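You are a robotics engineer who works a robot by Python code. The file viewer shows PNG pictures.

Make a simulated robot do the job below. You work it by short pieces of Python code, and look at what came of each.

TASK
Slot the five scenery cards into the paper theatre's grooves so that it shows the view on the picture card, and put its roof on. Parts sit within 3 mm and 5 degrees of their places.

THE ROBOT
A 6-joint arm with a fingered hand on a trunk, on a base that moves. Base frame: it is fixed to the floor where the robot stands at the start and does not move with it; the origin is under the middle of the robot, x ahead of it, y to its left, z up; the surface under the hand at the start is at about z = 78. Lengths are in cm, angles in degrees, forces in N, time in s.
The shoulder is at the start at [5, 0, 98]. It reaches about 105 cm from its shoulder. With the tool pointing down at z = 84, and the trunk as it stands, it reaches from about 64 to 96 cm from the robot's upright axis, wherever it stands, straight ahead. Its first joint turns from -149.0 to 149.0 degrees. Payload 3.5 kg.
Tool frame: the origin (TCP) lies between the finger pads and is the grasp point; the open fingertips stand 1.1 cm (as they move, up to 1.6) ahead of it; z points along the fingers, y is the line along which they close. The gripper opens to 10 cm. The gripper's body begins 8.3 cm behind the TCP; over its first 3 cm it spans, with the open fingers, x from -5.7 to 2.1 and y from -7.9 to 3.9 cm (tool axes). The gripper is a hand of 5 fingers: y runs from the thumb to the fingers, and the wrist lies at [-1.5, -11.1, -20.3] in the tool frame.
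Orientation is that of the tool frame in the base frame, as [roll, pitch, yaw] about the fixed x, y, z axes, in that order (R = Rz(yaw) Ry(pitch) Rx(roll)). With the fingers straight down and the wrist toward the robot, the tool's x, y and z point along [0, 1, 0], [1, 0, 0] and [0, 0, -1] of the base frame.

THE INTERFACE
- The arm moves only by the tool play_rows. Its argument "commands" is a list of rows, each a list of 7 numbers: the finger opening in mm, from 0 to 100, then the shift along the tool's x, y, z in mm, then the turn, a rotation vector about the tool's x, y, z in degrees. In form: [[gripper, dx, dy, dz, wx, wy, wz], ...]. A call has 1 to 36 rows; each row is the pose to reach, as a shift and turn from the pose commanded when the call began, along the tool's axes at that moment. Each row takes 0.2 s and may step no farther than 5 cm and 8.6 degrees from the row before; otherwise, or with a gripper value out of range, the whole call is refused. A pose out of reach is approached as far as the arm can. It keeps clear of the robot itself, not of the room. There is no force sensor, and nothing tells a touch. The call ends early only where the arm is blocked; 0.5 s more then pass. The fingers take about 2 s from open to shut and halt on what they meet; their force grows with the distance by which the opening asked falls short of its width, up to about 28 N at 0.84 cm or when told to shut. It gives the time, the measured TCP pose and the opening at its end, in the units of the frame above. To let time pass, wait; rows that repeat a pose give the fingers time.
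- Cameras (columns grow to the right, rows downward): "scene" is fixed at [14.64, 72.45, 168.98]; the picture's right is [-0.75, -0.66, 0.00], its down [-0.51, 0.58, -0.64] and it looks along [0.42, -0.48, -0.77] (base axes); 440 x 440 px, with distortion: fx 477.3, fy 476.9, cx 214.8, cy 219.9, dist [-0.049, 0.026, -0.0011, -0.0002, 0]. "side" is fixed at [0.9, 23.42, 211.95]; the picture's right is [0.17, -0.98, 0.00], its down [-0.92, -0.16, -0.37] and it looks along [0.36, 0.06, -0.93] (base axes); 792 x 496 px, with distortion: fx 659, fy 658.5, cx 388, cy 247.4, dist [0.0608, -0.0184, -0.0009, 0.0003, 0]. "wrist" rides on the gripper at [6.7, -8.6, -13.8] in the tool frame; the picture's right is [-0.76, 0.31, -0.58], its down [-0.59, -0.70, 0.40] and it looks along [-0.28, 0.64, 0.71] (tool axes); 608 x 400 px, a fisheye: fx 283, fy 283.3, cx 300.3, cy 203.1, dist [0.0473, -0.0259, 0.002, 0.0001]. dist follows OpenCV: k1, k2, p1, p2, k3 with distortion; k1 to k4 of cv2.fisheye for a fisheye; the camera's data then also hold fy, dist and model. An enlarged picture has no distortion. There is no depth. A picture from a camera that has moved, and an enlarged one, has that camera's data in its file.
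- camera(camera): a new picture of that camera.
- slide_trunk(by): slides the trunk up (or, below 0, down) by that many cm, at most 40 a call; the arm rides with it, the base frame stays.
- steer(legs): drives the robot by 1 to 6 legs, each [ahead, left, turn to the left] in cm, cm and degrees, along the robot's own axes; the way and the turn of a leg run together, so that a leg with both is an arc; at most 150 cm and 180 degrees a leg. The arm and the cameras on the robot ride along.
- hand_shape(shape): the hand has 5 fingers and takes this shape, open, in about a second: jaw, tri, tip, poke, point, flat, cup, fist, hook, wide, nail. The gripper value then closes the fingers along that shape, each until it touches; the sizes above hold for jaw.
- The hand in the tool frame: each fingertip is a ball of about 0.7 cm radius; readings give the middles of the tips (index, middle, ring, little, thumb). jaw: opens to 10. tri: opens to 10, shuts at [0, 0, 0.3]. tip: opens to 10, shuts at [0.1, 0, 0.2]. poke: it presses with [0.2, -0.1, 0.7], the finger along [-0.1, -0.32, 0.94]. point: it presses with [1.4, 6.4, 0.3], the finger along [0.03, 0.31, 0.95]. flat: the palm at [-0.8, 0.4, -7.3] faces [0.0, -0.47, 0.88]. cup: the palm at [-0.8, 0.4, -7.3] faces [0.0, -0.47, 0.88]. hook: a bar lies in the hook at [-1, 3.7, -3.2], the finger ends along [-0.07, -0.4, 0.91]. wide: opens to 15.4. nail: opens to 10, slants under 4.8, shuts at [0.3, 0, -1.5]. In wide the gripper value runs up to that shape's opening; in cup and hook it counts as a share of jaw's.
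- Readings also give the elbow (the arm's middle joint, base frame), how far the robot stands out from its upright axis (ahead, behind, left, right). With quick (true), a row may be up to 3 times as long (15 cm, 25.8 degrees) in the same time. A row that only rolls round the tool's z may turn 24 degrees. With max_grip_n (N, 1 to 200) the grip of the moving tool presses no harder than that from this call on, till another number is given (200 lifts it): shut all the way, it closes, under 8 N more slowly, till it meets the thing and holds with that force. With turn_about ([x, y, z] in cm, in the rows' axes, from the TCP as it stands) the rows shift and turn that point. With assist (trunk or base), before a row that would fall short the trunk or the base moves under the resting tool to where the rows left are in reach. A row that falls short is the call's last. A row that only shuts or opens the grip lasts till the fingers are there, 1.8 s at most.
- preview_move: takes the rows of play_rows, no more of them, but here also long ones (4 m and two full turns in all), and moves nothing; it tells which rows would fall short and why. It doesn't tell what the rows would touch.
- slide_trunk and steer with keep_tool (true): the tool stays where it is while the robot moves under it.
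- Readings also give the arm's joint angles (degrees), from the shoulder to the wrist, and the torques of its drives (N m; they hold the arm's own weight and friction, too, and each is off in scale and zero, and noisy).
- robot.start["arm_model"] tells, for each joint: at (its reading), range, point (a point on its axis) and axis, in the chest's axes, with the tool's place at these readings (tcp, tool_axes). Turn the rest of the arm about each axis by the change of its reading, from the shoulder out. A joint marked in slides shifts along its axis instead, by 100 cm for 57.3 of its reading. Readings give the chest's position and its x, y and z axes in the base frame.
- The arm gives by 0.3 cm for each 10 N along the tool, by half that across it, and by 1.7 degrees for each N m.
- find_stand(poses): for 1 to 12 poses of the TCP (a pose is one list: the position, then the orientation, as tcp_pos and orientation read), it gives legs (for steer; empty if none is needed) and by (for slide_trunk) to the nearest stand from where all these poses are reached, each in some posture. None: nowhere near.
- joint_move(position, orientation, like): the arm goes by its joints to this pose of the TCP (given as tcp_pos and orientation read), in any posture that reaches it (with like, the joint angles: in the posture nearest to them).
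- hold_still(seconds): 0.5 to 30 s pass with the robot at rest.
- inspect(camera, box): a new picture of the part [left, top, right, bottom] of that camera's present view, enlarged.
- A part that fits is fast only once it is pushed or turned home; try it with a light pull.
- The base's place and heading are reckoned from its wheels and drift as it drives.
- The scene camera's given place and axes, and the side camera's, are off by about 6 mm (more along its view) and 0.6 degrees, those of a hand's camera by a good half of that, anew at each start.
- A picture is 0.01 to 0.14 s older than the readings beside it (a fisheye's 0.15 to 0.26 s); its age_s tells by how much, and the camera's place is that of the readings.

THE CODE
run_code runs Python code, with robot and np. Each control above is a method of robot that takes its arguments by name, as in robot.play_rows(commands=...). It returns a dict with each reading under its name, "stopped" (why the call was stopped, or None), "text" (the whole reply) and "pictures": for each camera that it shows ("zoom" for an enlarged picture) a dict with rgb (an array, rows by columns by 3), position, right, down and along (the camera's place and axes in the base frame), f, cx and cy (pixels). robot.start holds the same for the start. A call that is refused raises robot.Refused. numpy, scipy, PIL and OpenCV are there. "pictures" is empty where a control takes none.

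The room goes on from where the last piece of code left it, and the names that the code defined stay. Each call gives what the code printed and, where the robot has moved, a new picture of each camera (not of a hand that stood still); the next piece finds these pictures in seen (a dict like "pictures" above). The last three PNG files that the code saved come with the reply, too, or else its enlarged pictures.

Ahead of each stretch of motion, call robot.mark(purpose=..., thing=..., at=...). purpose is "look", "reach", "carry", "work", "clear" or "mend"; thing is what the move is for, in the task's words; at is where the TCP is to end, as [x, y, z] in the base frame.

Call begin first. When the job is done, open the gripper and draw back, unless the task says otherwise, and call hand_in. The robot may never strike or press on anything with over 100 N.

Request:
begin()

```text
The code runs in /workdir/runs/start0.
time: 0.0
tcp_pos: [74.29, 4.84, 112.82]
orientation: [180.0, 0.1, 90.0]
grip_width: 9.98
shape: jaw
fingertips: [[0.56, 5.5, 0.04], [-1.11, 5.75, 0.38], [-2.83, 5.73, 0.02], [-4.3, 5.3, -2.11], [-0.03, -5.8, 0.3]]
joint angles: [-3.2, 121.2, 0.0, 11.4, -1.9, -84.2, 2.8]
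joint torques: [-1.05, 18.66, 0.42, 11.83, 0.23, 0.89, -0.18]
elbow: [54.54, 2.63, 127.96]
trunk travel left (down, up): [-47.5, 23.5]
robot x, y, heading: [0.23, 0.02, 0.0]
stands out: [81.3, 31.0, 31.0, 31.0]
chest position: [0.06, 0.03, 98.13]
chest axes: [[1.0, 0.0, -0.0008], [0.0, 1.0, -0.0008], [0.0008, 0.0008, 1.0]]
at 0 s; pictures: scene, wrist, side
```

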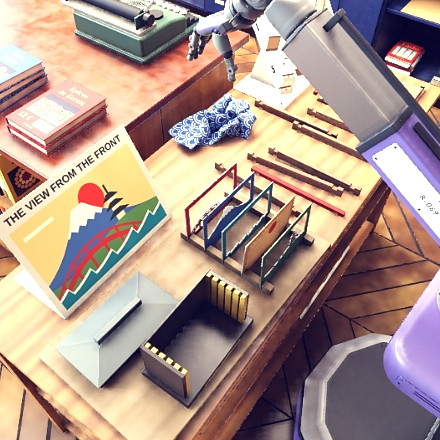

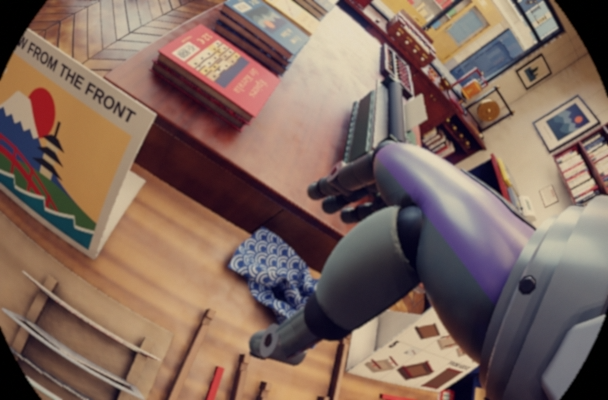

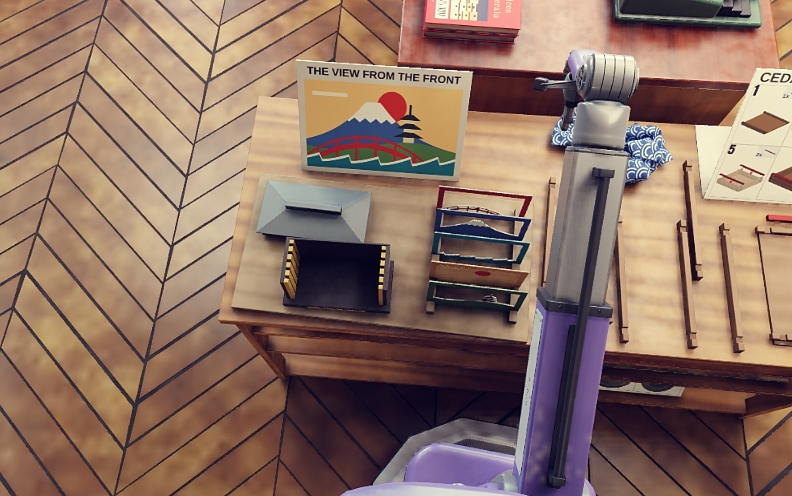

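```python
import cv2, json
from PIL import Image
print(robot.start.keys())
print(robot.start['arm_model'])
for k,v in robot.start['pictures'].items():
    print(k,{a:(b if a!='rgb' else b.shape) for a,b in v.items()})
Z={}
Z['s_th']=robot.inspect(camera='side',box=[265,215,405,325])['pictures']['zoom']
Z['s_rack']=robot.inspect(camera='side',box=[410,175,550,330])['pictures']['zoom']
Z['s_pic']=robot.inspect(camera='side',box=[290,50,480,190])['pictures']['zoom']
for k,v in Z.items():
    print(k,{a:(b if a!='rgb' else b.shape) for a,b in v.items()})
```

```text
dict_keys(['stopped', 'text', 'time', 'tcp_pos', 'orientation', 'grip_width', 'shape', 'fingertips', 'joint angles', 'joint torques', 'elbow', 'trunk travel left (down, up)', 'robot x, y, heading', 'stands out', 'chest position', 'chest axes', 'pictures', 'arm_model'])
{'at': [-3.22, 121.19, 0.0, 11.42, -1.95, -84.24, 2.77], 'range': [[-147.0, 147.0], [38.0, 138.0], [0.0, 0.0], [0.0, 19.0], [-164.0, 164.0], [-115.0, 115.0], [-172.0, 172.0]], 'point': [[4.93, -0.06, -12.96], [4.92, -0.07, 0.04], [35.65, 1.64, 18.71], [54.37, 2.68, 30.08], [54.37, 2.68, 30.08], [62.91, 3.16, 35.27], [66.82, 3.16, 30.08]], 'axis': [[0.0008, 0.0008, -1.0], [0.0561, -0.9984, -0.0007], [0.0, 0.0, 0.0], [0.8536, 0.0476, 0.5187], [0.8536, 0.0476, 0.5187], [0.0385, -0.9989, 0.0284], [0.6025, 0.0005, -0.7981]], 'slides': [False, False, False, True, False, False, False], 'tcp': [74.04, 4.67, 14.99], 'tool_axes': [[0.0, 1.0, 0.0007], [1.0, 0.0, 0.0008], [0.0008, 0.0007, -1.0]]}
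scene {'position': array([ 14.64,  72.45, 168.98]), 'right': array([-0.7483, -0.6634,  0.    ]), 'down': array([-0.5105,  0.5759, -0.6385]), 'along': array([ 0.4236, -0.4778, -0.7696]), 'f': 477.3, 'cx': 214.8, 'cy': 219.9, 'fy': 476.9, 'dist': array([-0.049 ,  0.026 , -0.0011, -0.0002,  0.    ]), 'model': 'radial', 'age_s': 0.027, 'rgb': (440, 440, 3)}
wrist {'position': array([ 65.52,  11.63, 126.43]), 'right': array([ 0.3068, -0.7575,  0.5763]), 'down': array([-0.7038, -0.5882, -0.3984]), 'along': array([ 0.6408, -0.2834, -0.7136]), 'f': 283.0, 'cx': 300.3, 'cy': 203.1, 'fy': 283.3, 'dist': array([ 0.0473, -0.0259,  0.002 ,  0.0001]), 'model': 'fisheye', 'age_s': 0.189, 'rgb': (400, 608, 3)}
side {'position': array([  0.9 ,  23.42, 211.95]), 'right': array([ 0.1724, -0.985 ,  0.    ]), 'down': array([-0.9152, -0.1602, -0.3698]), 'along': array([ 0.3643,  0.0637, -0.9291]), 'f': 659.0, 'cx': 388.0, 'cy': 247.4, 'fy': 658.5, 'dist': array([ 0.0608, -0.0184, -0.0009,  0.0003,  0.    ]), 'model': 'radial', 'age_s': 0.031, 'rgb': (496, 792, 3)}
s_th {'position': array([  0.9 ,  23.42, 211.95]), 'right': array([ 0.1724, -0.985 ,  0.    ]), 'down': array([-0.9152, -0.1602, -0.3698]), 'along': array([ 0.3643,  0.0637, -0.9291]), 'f': 2984.2, 'cx': 635.3, 'cy': 146.6, 'age_s': 0.031, 'rgb': (498, 792, 3)}
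s_rack {'position': array([  0.9 ,  23.42, 211.95]), 'right': array([ 0.1724, -0.985 ,  0.    ]), 'down': array([-0.9152, -0.1602, -0.3698]), 'along': array([ 0.3643,  0.0637, -0.9291]), 'f': 2118.8, 'cx': 101.1, 'cy': 232.5, 'age_s': 0.031, 'rgb': (498, 792, 3)}
s_pic {'position': array([  0.9 ,  23.42, 211.95]), 'right': array([ 0.1724, -0.985 ,  0.    ]), 'down': array([-0.9152, -0.1602, -0.3698]), 'along': array([ 0.3643,  0.0637, -0.9291]), 'f': 2361.3, 'cx': 406.7, 'cy': 703.5, 'age_s': 0.031, 'rgb': (498, 792, 3)}
at 0 s; pictures: 002_zoom.png, 003_zoom.png, 004_zoom.png
```

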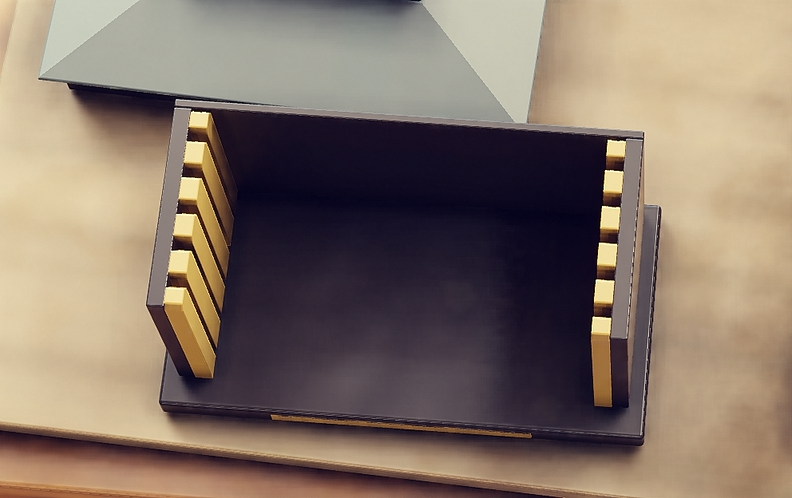

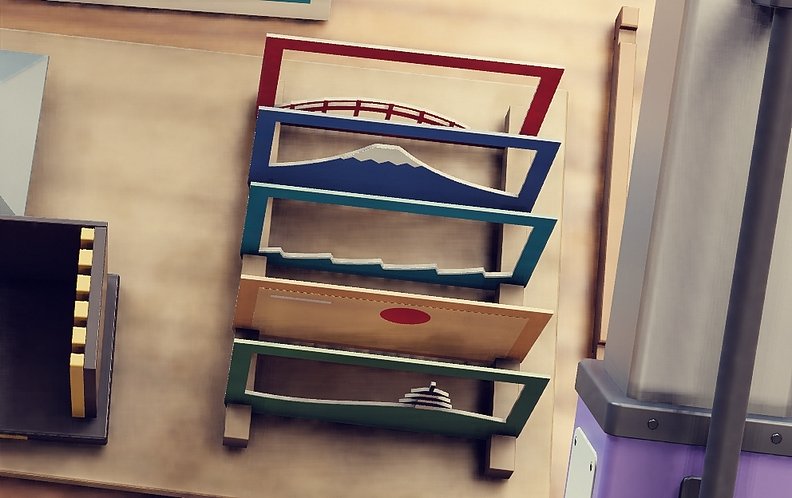

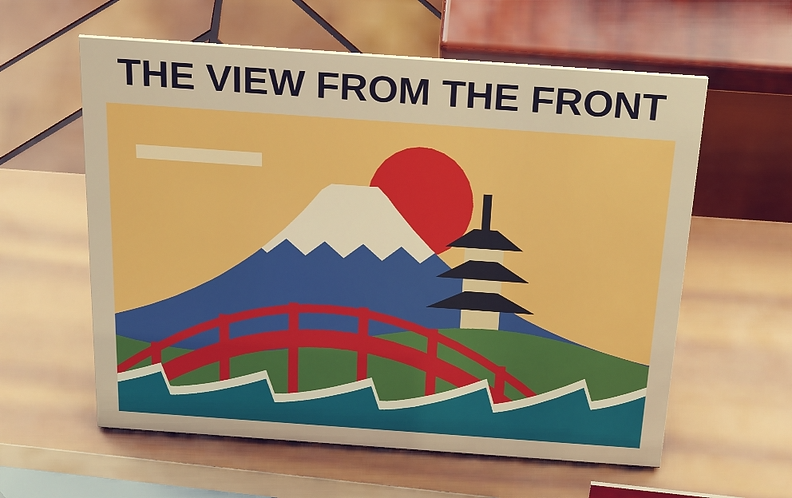

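```python
Z['c_th']=robot.inspect(camera='scene',box=[130,260,265,415])['pictures']['zoom']
Z['c_rack']=robot.inspect(camera='scene',box=[172,155,322,305])['pictures']['zoom']
Z['c_roof']=robot.inspect(camera='scene',box=[50,262,185,397])['pictures']['zoom']
for k,v in Z.items():
    print(k,{a:(b if a!='rgb' else b.shape) for a,b in v.items() if a in('f','cx','cy','rgb')})
```

```text
s_th {'f': 2984.2, 'cx': 635.3, 'cy': 146.6, 'rgb': (498, 792, 3)}
s_rack {'f': 2118.8, 'cx': 101.1, 'cy': 232.5, 'rgb': (498, 792, 3)}
s_pic {'f': 2361.3, 'cx': 406.7, 'cy': 703.5, 'rgb': (498, 792, 3)}
c_th {'f': 1337.2, 'cx': 268.8, 'cy': -112.7, 'rgb': (440, 440, 3)}
c_rack {'f': 1393.8, 'cx': 125.4, 'cy': 190.0, 'rgb': (440, 440, 3)}
c_roof {'f': 1529.2, 'cx': 534.7, 'cy': -135.3, 'rgb': (440, 440, 3)}
at 0 s; pictures: 005_zoom.png, 006_zoom.png, 007_zoom.png
```

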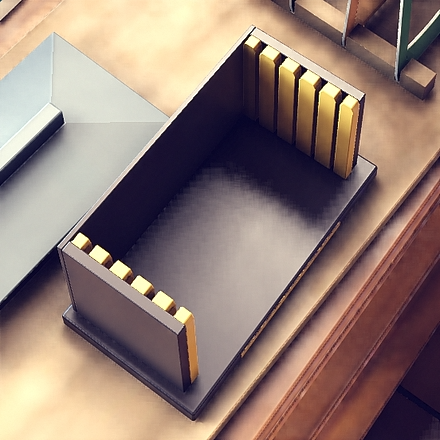

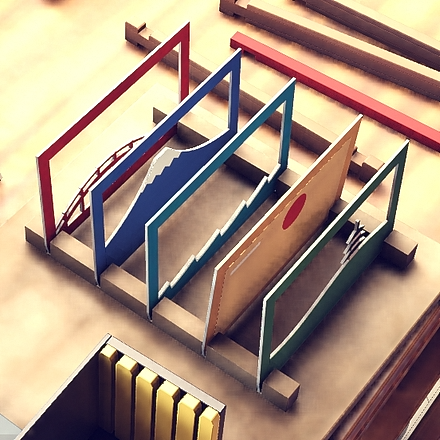

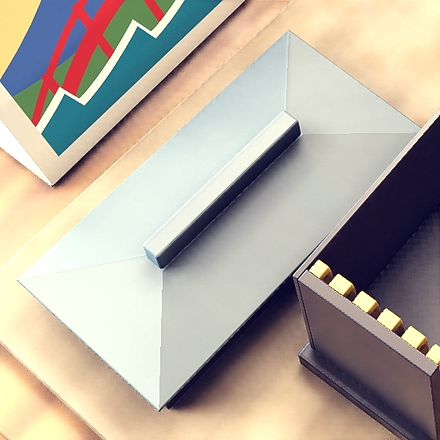

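```python
def zoom(name,cam,box):
    z=robot.inspect(camera=cam,box=box)['pictures']['zoom']; Z[name]=z
    print(name,z['f'],z['cx'],z['cy'],z['rgb'].shape); return z
zoom('s_r1','side',[420,180,545,258])
zoom('s_r2','side',[415,238,540,320])
zoom('s_roof','side',[248,172,380,255])
```

```text
s_r1 4192.6 -203.5 429.6 (498, 792, 3)
s_r2 4002.2 -146.0 57.2 (498, 792, 3)
s_roof 3956.0 839.2 452.5 (498, 792, 3)
at 0 s; pictures: 008_zoom.png, 009_zoom.png, 010_zoom.png
```

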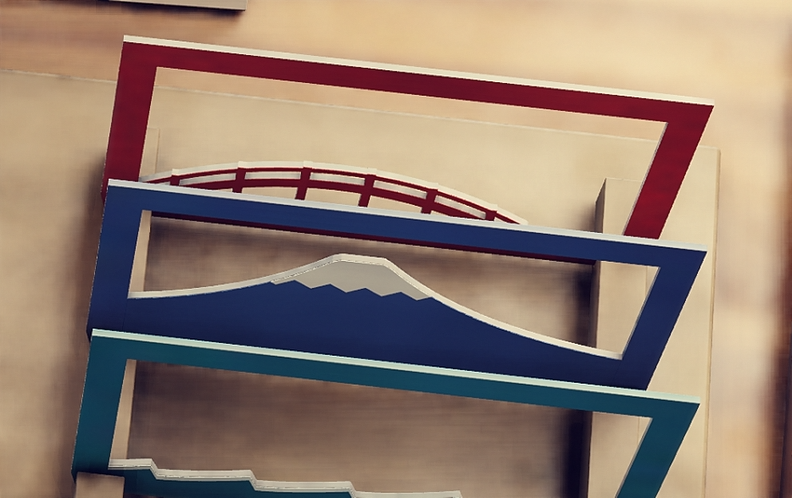

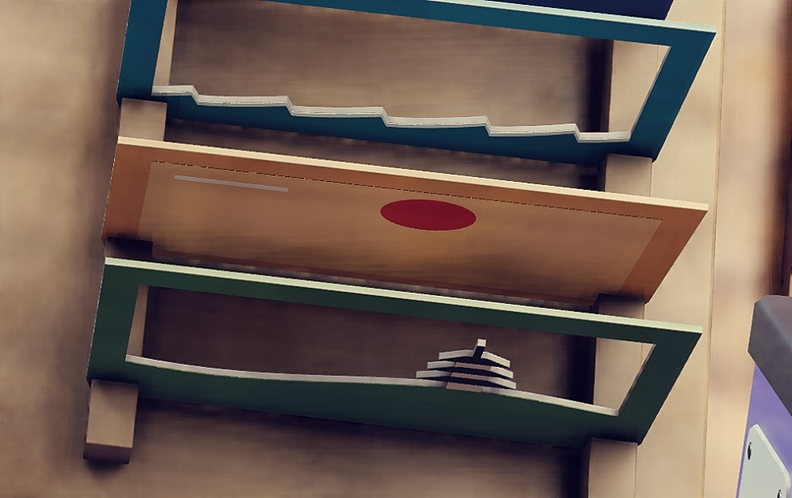

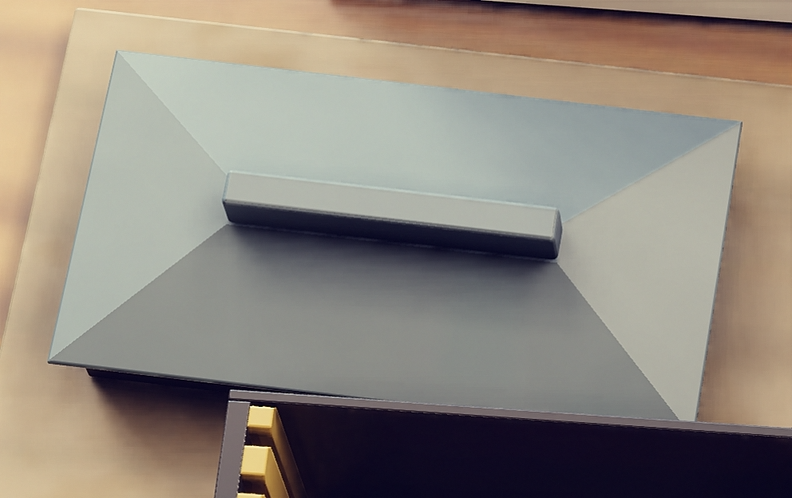

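```python
def ray(c,u,v):
    if 'dist' in c and c.get('model')=='fisheye':
        K=np.array([[c['f'],0,c['cx']],[0,c['fy'],c['cy']],[0,0,1.]])
        xd=(u-c['cx'])/c['f']; yd=(v-c['cy'])/c['fy']; td=np.hypot(xd,yd); k=c['dist']; t=td
        for i in range(20):
            t=td/(1+k[0]*t**2+k[1]*t**4+k[2]*t**6+k[3]*t**8)
        s=np.sin(t)/max(td,1e-9); d=np.array([xd*s,yd*s,np.cos(t)])
    elif 'dist' in c:
        K=np.array([[c['f'],0,c['cx']],[0,c['fy'],c['cy']],[0,0,1.]])
        p=cv2.undistortPoints(np.array([[[u,v]]],float),K,np.array(c['dist'],float))[0,0]; d=np.array([p[0],p[1],1])
    else:
        d=np.array([(u-c['cx'])/c['f'],(v-c['cy'])/c['f'],1])
    w=d[0]*np.array(c['right'])+d[1]*np.array(c['down'])+d[2]*np.array(c['along'])
    return np.array(c['position'],float),w/np.linalg.norm(w)
def proj(c,P):
    P=np.atleast_2d(np.array(P,float))-np.array(c['position'])
    q=np.stack([P@np.array(c['right']),P@np.array(c['down']),P@np.array(c['along'])],1)
    if c.get('model')=='fisheye':
        r=np.hypot(q[:,0],q[:,1]); t=np.arctan2(r,q[:,2]); k=c['dist']
        td=t*(1+k[0]*t**2+k[1]*t**4+k[2]*t**6+k[3]*t**8)
        return np.stack([c['cx']+c['f']*td*q[:,0]/r,c['cy']+c['fy']*td*q[:,1]/r],1)
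    if 'dist' in c:
        K=np.array([[c['f'],0,c['cx']],[0,c['fy'],c['cy']],[0,0,1.]])
        return cv2.projectPoints(q,np.zeros(3),np.zeros(3),K,np.array(c['dist'],float))[0][:,0]
    return np.stack([c['cx']+c['f']*q[:,0]/q[:,2],c['cy']+c['f']*q[:,1]/q[:,2]],1)
def tri(*obs):
    A=np.zeros((3,3));b=np.zeros(3);rs=[]
    for c,u,v in obs:
        o,d=ray(c,u,v);M=np.eye(3)-np.outer(d,d);A+=M;b+=M@o;rs.append((o,M))
    P=np.linalg.solve(A,b)
    return P,[round(float(np.linalg.norm(M@(P-o))),2) for o,M in rs]
def onz(c,u,v,z):
    o,d=ray(c,u,v);return o+d*(z-o[2])/d[2]
np.set_printoptions(precision=2,suppress=True)
S={'red':[(267,35),(564,68)],'blue':[(259,107),(561,142)],'teal':[(251,183),(558,218)],'sky':[(242,275),(554,312)],'green':[(233,339),(550,376)]}
C={'red':[(38,157),(189,22)],'blue':[(91,192),(241,49)],'teal':[(146,225),(295,78)],'sky':[(217,267),(361,115)],'green':[(265,298),(408,140)]}
for k in S:
    ps=[tri((Z['s_rack'],*S[k][i]),(Z['c_rack'],*C[k][i])) for i in range(2)]
    d=ps[0][0]-ps[1][0]
    print(k,ps,(ps[0][0]+ps[1][0])/2,np.linalg.norm(d),np.degrees(np.arctan2(-d[0],d[1])))
th={'backL':((175,100),(58,247)),'backR':((644,132),(253,26)),'frontL':((147,305),(178,334)),'frontR':((628,338),(364,94)),'baseFL':((160,402),(193,414)),'baseFR':((644,436),(377,167))}
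for k,(a,b) in th.items(): print(k,tri((Z['s_th'],*a),(Z['c_th'],*b)))
rf={'BL':((117,51),(18,281)),'BR':((741,122),(289,31)),'FL':((49,361),(160,409)),'rFL':((223,199),(155,257)),'rBL':((229,171),(144,246)),'rFR':((556,236),(297,121)),'rBR':((559,208),(286,111))}
for k,(a,b) in rf.items(): print(k,tri((Z['s_roof'],*a),(Z['c_roof'],*b)))
```

```text
red [(array([66.2 , 23.75, 87.19]), [0.65, 0.65]), (array([67.3 ,  4.17, 86.93]), [0.65, 0.65])] [66.75 13.96 87.06] 19.605072126573944 3.2228679352780225
blue [(array([60.97, 23.47, 86.95]), [0.58, 0.58]), (array([61.92,  3.87, 87.02]), [0.66, 0.66])] [61.45 13.67 86.98] 19.626671311193792 2.781953822729415
teal [(array([55.59, 23.19, 87.06]), [0.65, 0.65]), (array([56.58,  3.54, 86.97]), [0.63, 0.63])] [56.09 13.37 87.02] 19.67658006203992 2.8791805280675664
sky [(array([49.15, 22.8 , 87.21]), [0.61, 0.61]), (array([50.27,  3.13, 86.73]), [0.62, 0.62])] [49.71 12.96 86.97] 19.70230228343385 3.253413709942908
green [(array([44.83, 22.7 , 87.27]), [0.61, 0.61]), (array([45.93,  2.99, 86.88]), [0.58, 0.58])] [45.38 12.84 87.08] 19.747206422037134 3.1930880968198347
backL (array([49.51, 53.25, 86.19]), [0.63, 0.63])
backR (array([51.62, 31.85, 86.14]), [0.58, 0.58])
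frontL (array([39.68, 52.19, 86.  ]), [0.59, 0.59])
frontR (array([41.88, 30.83, 85.94]), [0.59, 0.59])
baseFL (array([38.34, 52.89, 75.16]), [0.62, 0.62])
baseFR (array([40.64, 29.84, 75.19]), [0.59, 0.59])
BL (array([66.03, 62.92, 77.27]), [0.76, 0.76])
BR (array([67.06, 38.79, 77.47]), [0.74, 0.74])
FL (array([53.05, 62.25, 77.16]), [0.7, 0.7])
rFL (array([59.29, 56.68, 80.29]), [0.73, 0.73])
rBL (array([60.34, 56.69, 80.42]), [0.7, 0.7])
rFR (array([59.89, 44.28, 80.23]), [0.67, 0.67])
rBR (array([60.85, 44.35, 80.55]), [0.65, 0.65])
at 0 s; pictures: none, as the robot has not moved
```

```python
zoom('c_hand0','scene',[178,10,258,90])
zoom('s_hand0','side',[520,45,650,140])
zoom('w_rack0','wrist',[0,250,220,400])
poses=[[45.4,12.8,86.3,180,0,93],[45.4,12.8,100,180,0,93],[66.8,14,86.3,180,0,93],[66.8,14,100,180,0,93],[42.5,41.6,87,180,0,96],[42.5,41.6,100,180,0,96],[60,50.5,80,180,0,92.5],[60,50.5,95,180,0,92.5]]
print(robot.find_stand(poses=poses)['text'])
```

```text
c_hand0 2583.4 202.4 1145.6 (440, 440, 3)
s_hand0 3471.1 -631.2 1057.4 (498, 792, 3)
w_rack0 308.0 660.4 -52.8 (608, 608, 3)
legs: None
by: None
at 0 s; pictures: scene, wrist, side, 011_zoom.png, 012_zoom.png, 013_zoom.png
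```

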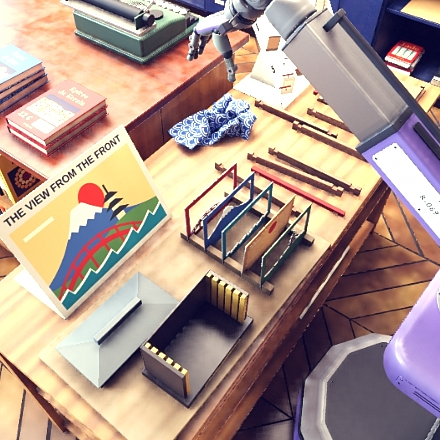

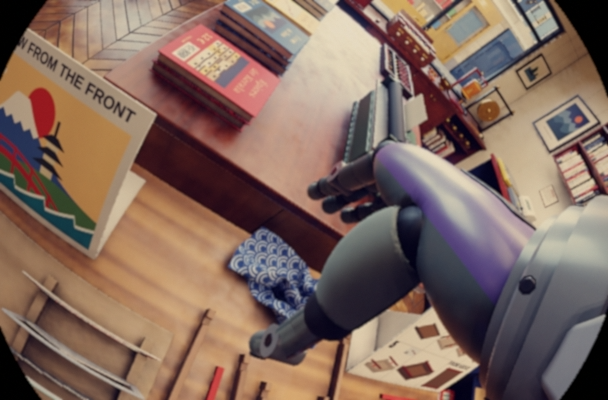

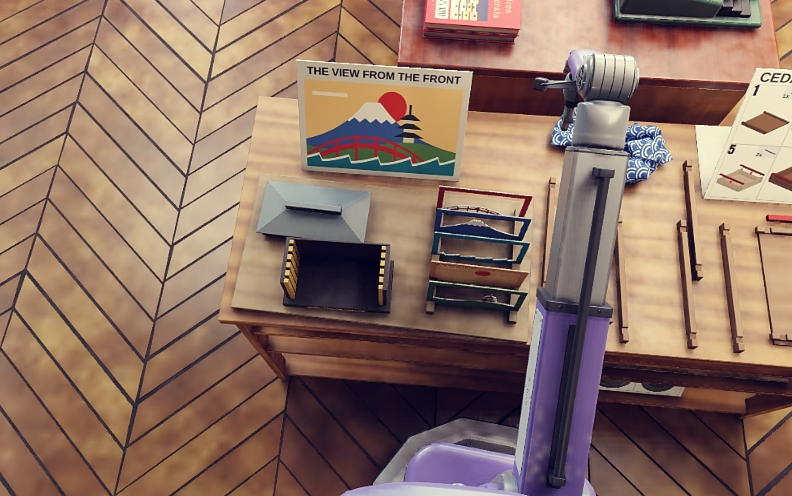

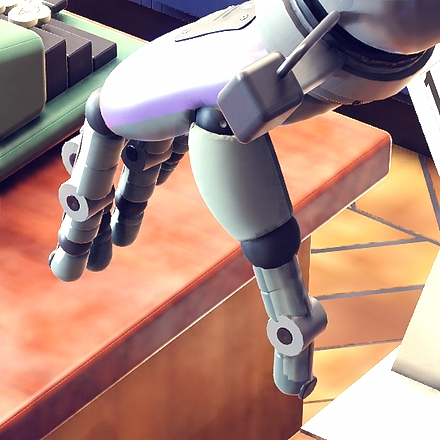

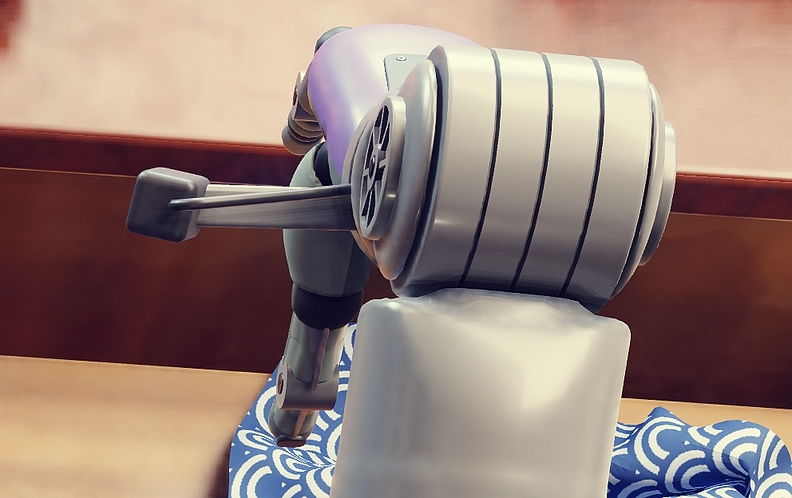

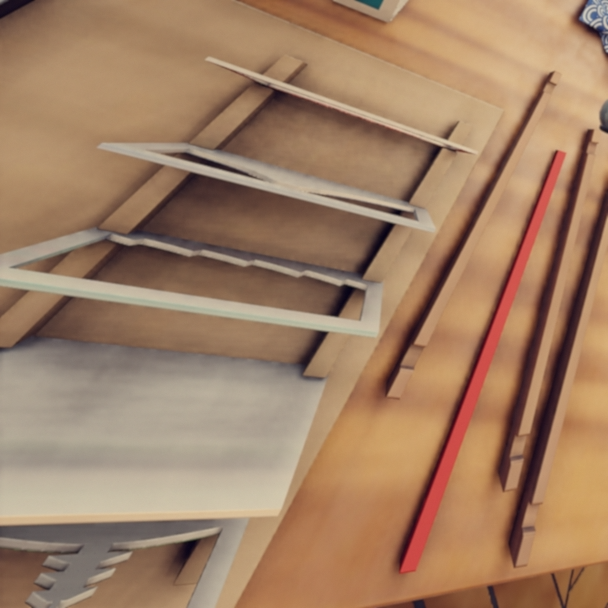

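```python
from scipy.spatial.transform import Rotation as Rot
from scipy.optimize import least_squares
AM=robot.start['arm_model']
def fk(q):
    R=np.eye(3);t=np.zeros(3)
    for i in range(7):
        a=np.array(AM['axis'][i]);p=np.array(AM['point'][i]);d=q[i]-AM['at'][i]
        if np.linalg.norm(a)<.5: continue
        a=a/np.linalg.norm(a)
        if AM['slides'][i]: Ri=np.eye(3);ti=a*d*100/57.3
        else: Ri=Rot.from_rotvec(a*np.radians(d)).as_matrix();ti=p-Ri@p
        t=R@ti+t;R=R@Ri
    return R@np.array(AM['tcp'])+t,R@np.array(AM['tool_axes']).T
def RPY(o): return Rot.from_euler('xyz',o,degrees=True).as_matrix()
def ik(P,R,chest):
    def f(x):
        q=np.insert(x,2,0);p,r=fk(q)
        return np.r_[p+chest-P,30*Rot.from_matrix(r.T@R).as_rotvec()]
    s=least_squares(f,np.delete(AM['at'],2));return np.insert(s.x,2,0),s.cost
for ch in ([-22,12,98.1],[-24,18,98.1]):
    print(ch)
    for p in poses: print(p,ik(np.array(p[:3]),RPY(p[3:]),np.array(ch))[0])
for sub in ([0,1],[2,3],[4,5],[6,7],[0,1,4,5],[0,1,2,3],[0,1,2,3,4,5],[0,1,4,5,6,7]):
    r=robot.find_stand(poses=[poses[i] for i in sub]);print(sub,r['text'].replace('\n',' '))
```

```text
[-22, 12, 98.1]
[45.4, 12.8, 86.3, 180, 0, 93] [  1.33  99.28   0.     2.39   2.9  -62.44  -4.82]
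[45.4, 12.8, 100, 180, 0, 93] [  1.32 113.24   0.     4.61   2.63 -76.38  -4.09]
[66.8, 14, 86.3, 180, 0, 93] [ -0.01  96.57   0.    14.52   2.05 -59.67  -3.45]
[66.8, 14, 100, 180, 0, 93] [ -0.02 106.86   0.    16.13   1.87 -69.96  -3.05]
[42.5, 41.6, 87, 180, 0, 96] [-29.04  99.27   0.     4.83 -15.04 -65.36  25.15]
[42.5, 41.6, 100, 180, 0, 96] [-29.05 111.63   0.     6.83 -13.99 -77.33  21.89]
[60, 50.5, 80, 180, 0, 92.5] [-29.    91.57   0.    15.78 -18.28 -58.96  31.37]
[60, 50.5, 95, 180, 0, 92.5] [-29.   102.73   0.    16.86 -16.66 -69.62  27.66]
[-24, 18, 98.1]
[45.4, 12.8, 86.3, 180, 0, 93] [  7.66  98.86   0.     3.78   7.16 -62.57 -11.89]
[45.4, 12.8, 100, 180, 0, 93] [  7.65 112.28   0.     5.91   6.54 -75.89 -10.17]
[66.8, 14, 86.3, 180, 0, 93] [  4.58  96.38   0.    15.8    5.22 -59.77  -8.72]
[66.8, 14, 100, 180, 0, 93] [  4.57 106.39   0.    17.36   4.81 -69.74  -7.75]
[42.5, 41.6, 87, 180, 0, 96] [-22.54  99.41   0.     4.37 -11.01 -64.05  18.2 ]
[42.5, 41.6, 100, 180, 0, 96] [-22.54 111.92   0.     6.4  -10.18 -76.35  15.76]
[60, 50.5, 80, 180, 0, 92.5] [-24.22  91.59   0.    15.26 -15.32 -57.6   25.98]
[60, 50.5, 95, 180, 0, 92.5] [-24.22 102.88   0.    16.36 -13.87 -68.53  22.8 ]
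[0, 1] legs: [[-15.0, -7.5, 0.0]] by: 0.0
[2, 3] legs: [] by: 0.0
[4, 5] legs: [] by: -10.0
[6, 7] legs: [[7.5, 0.0, 0.0]] by: 0.0
[0, 1, 4, 5] legs: [[-15.0, -7.5, 0.0]] by: 0.0
[0, 1, 2, 3] legs: [[7.5, -30.0, 0.0], [0.0, 0.0, -15.0]] by: 0.0
[0, 1, 2, 3, 4, 5] legs: None by: None
[0, 1, 4, 5, 6, 7] legs: [[-15.0, 22.5, 0.0]] by: -10.0
at 0 s; pictures: scene, wrist, side
```

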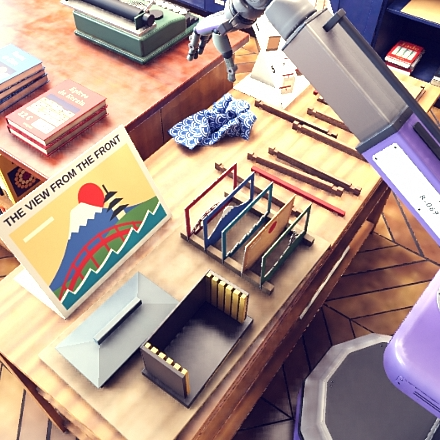

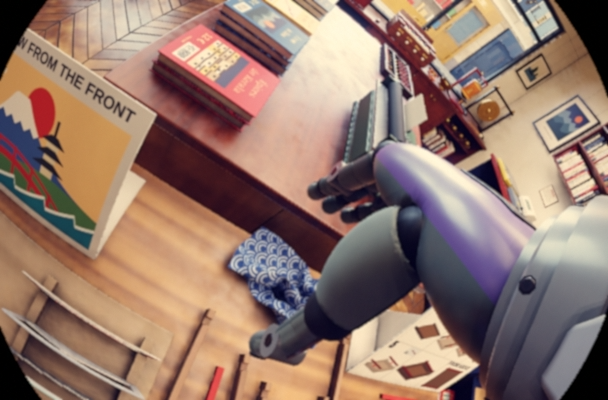

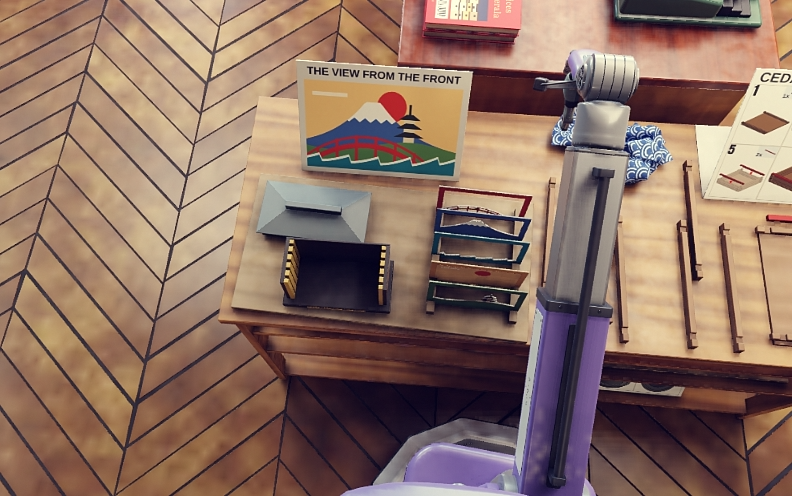

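```python
def rel(P0,R0,P,R):
    return list(R0.T@(np.array(P)-P0)*10)+list(np.degrees(Rot.from_matrix(R0.T@R).as_rotvec()))
P0=np.array(robot.start['tcp_pos']);R0=RPY(robot.start['orientation'])
for sh in ([-22,12,0],):
  for i in (0,2,4,6):
    rows=[[30]+rel(P0,R0,np.array(poses[j][:3])-sh,RPY(poses[j][3:])) for j in (i+1,i)]
    r=robot.preview_move(commands=rows);print(sh,i,r['text'])
```

```text
[-22, 12, 0] 0 every row is in reach
fingertips at the last pose, as now bent (base frame): [[72.7, 1.7, 86.4], [73.0, 0.0, 86.0], [73.1, -1.7, 86.4], [72.8, -3.3, 88.5], [61.5, 0.5, 86.1]]
[-22, 12, 0] 2 every row is in reach
fingertips at the last pose, as now bent (base frame): [[94.1, 2.9, 86.4], [94.4, 1.2, 86.0], [94.5, -0.5, 86.4], [94.2, -2.1, 88.5], [82.9, 1.7, 86.1]]
[-22, 12, 0] 4 every row is in reach
fingertips at the last pose, as now bent (base frame): [[69.8, 30.7, 87.1], [70.1, 29.1, 86.7], [70.3, 27.4, 87.1], [70.1, 25.8, 89.2], [58.6, 29.0, 86.8]]
[-22, 12, 0] 6 every row is in reach
fingertips at the last pose, as now bent (base frame): [[87.3, 39.3, 80.1], [87.6, 37.6, 79.7], [87.7, 35.9, 80.1], [87.3, 34.4, 82.2], [76.1, 38.2, 79.8]]
at 0 s; pictures: scene, wrist, side
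```

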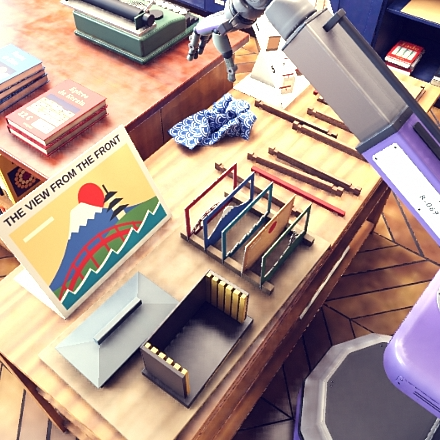

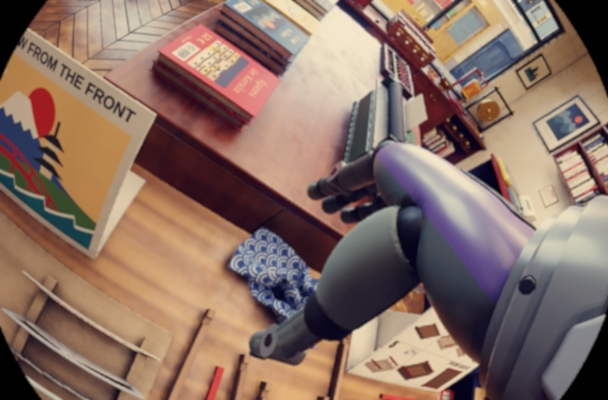

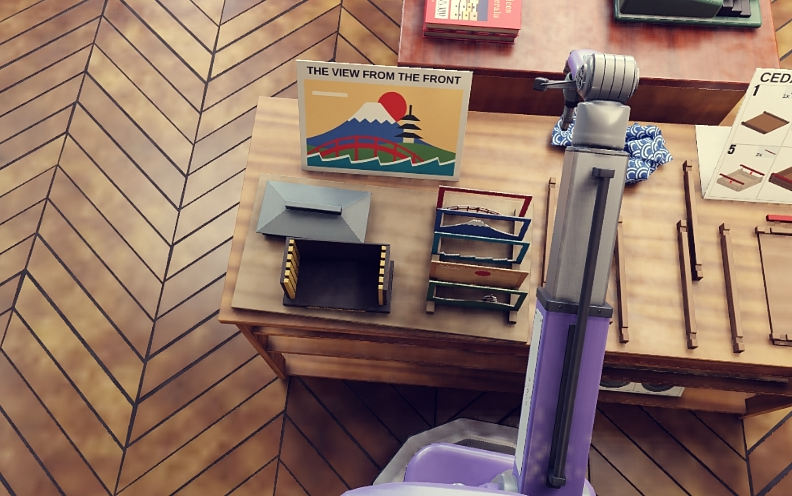

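```python
zoom('c_thL','scene',[132,335,205,408])
zoom('c_thR','scene',[190,262,263,335])
zoom('s_th2','side',[270,232,402,315])
def up(name,box=None,s=2,out=None,gam=1.0):
    im=Z[name]['rgb'] if isinstance(name,str) else name['rgb']
    if box: im=im[box[1]:box[3],box[0]:box[2]]
    im=cv2.resize(im,None,fx=s,fy=s,interpolation=cv2.INTER_CUBIC)
    if gam!=1: im=(255*(im/255.)**gam).astype(np.uint8)
    if out: Image.fromarray(im).save(out)
    return im
up('c_thL',None,2,'a.png',.7);up('c_thR',None,2,'b.png',.7);up('s_th2',None,2,'c.png',.7);
```

```text
c_thL 2819.1 495.6 -682.9 (440, 440, 3)
c_thR 2857.7 149.6 -252.8 (440, 440, 3)
s_th2 3952.2 707.1 92.4 (498, 792, 3)
at 0 s; pictures: a.png, b.png, c.png
```

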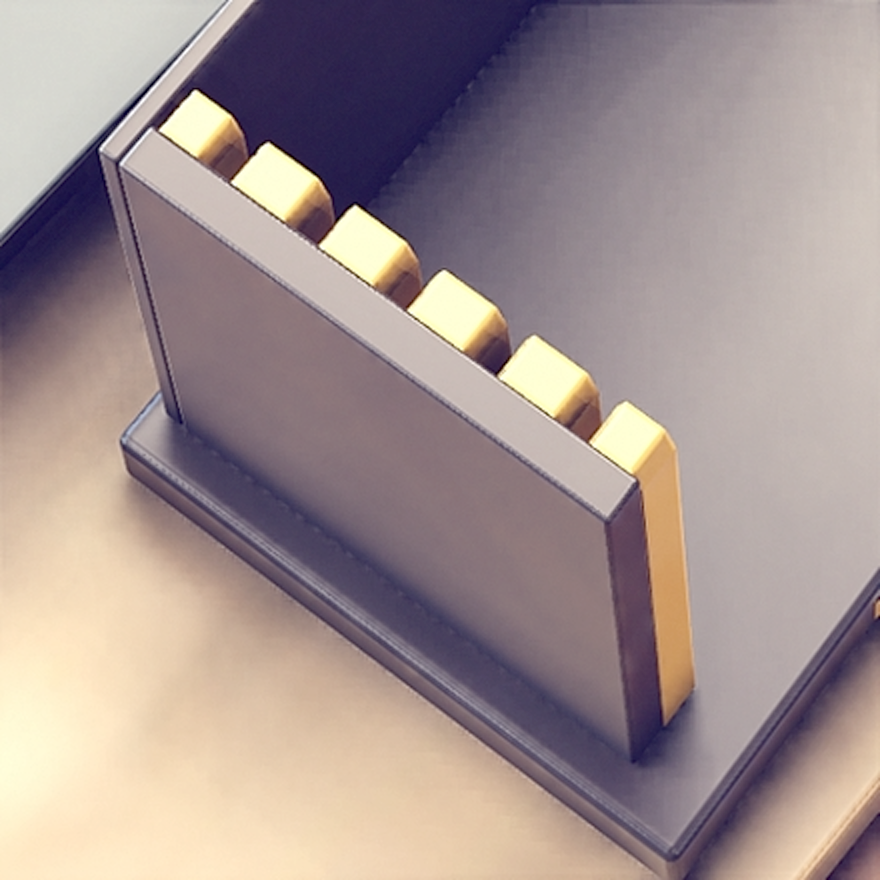

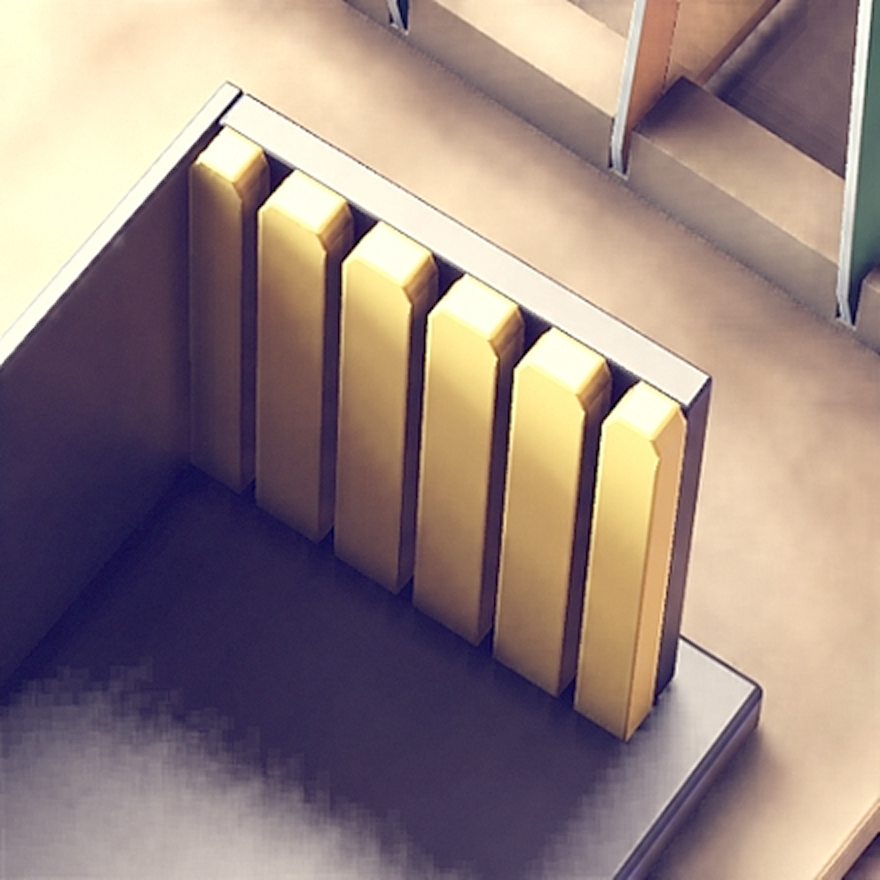

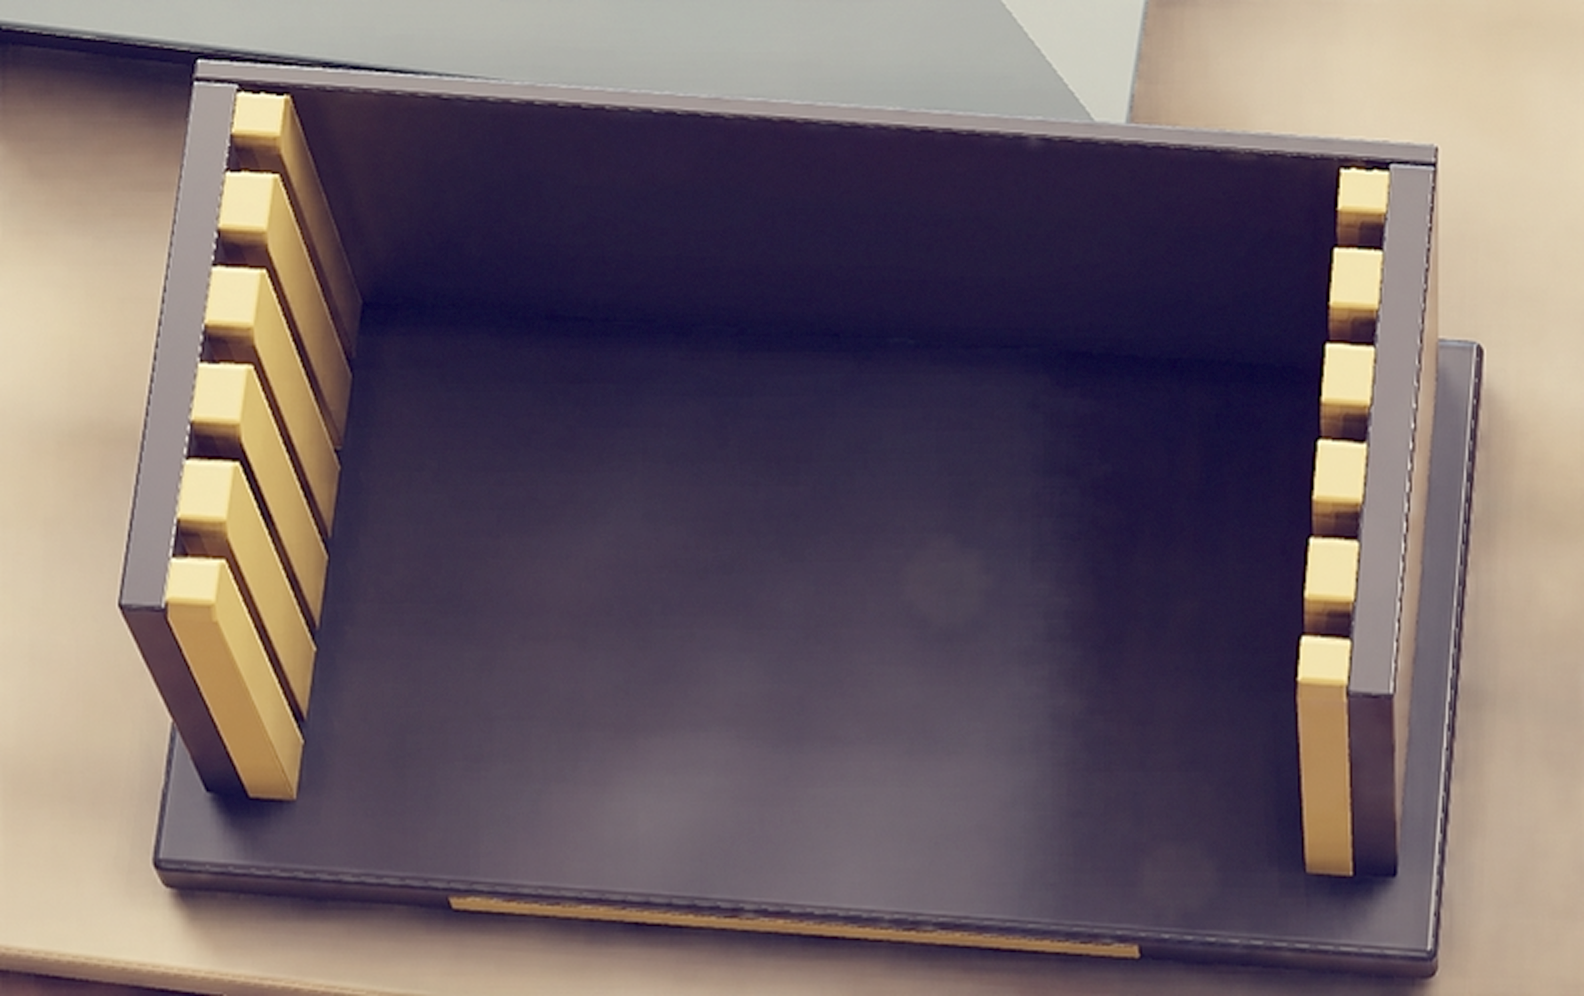

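```python
zoom('c_rkL','scene',[180,200,275,295])
zoom('c_rkR','scene',[228,157,318,247])
up('c_rkL',None,2,'a.png',.8);up('c_rkR',None,2,'b.png',.8)
zoom('c_rfL','scene',[50,315,128,393])
zoom('c_rfR','scene',[108,265,186,343])
Image.fromarray(np.hstack([up('c_rfL',None,2),up('c_rfR',None,2)])).save('c.png')
```

```text
c_rkL 2205.6 161.0 91.8 (440, 440, 3)
c_rkR 2324.3 -64.3 307.3 (440, 440, 3)
c_rfL 2629.6 919.0 -526.5 (440, 440, 3)
c_rfR 2666.0 600.4 -252.7 (440, 440, 3)
at 0 s; pictures: a.png, b.png, c.png
```

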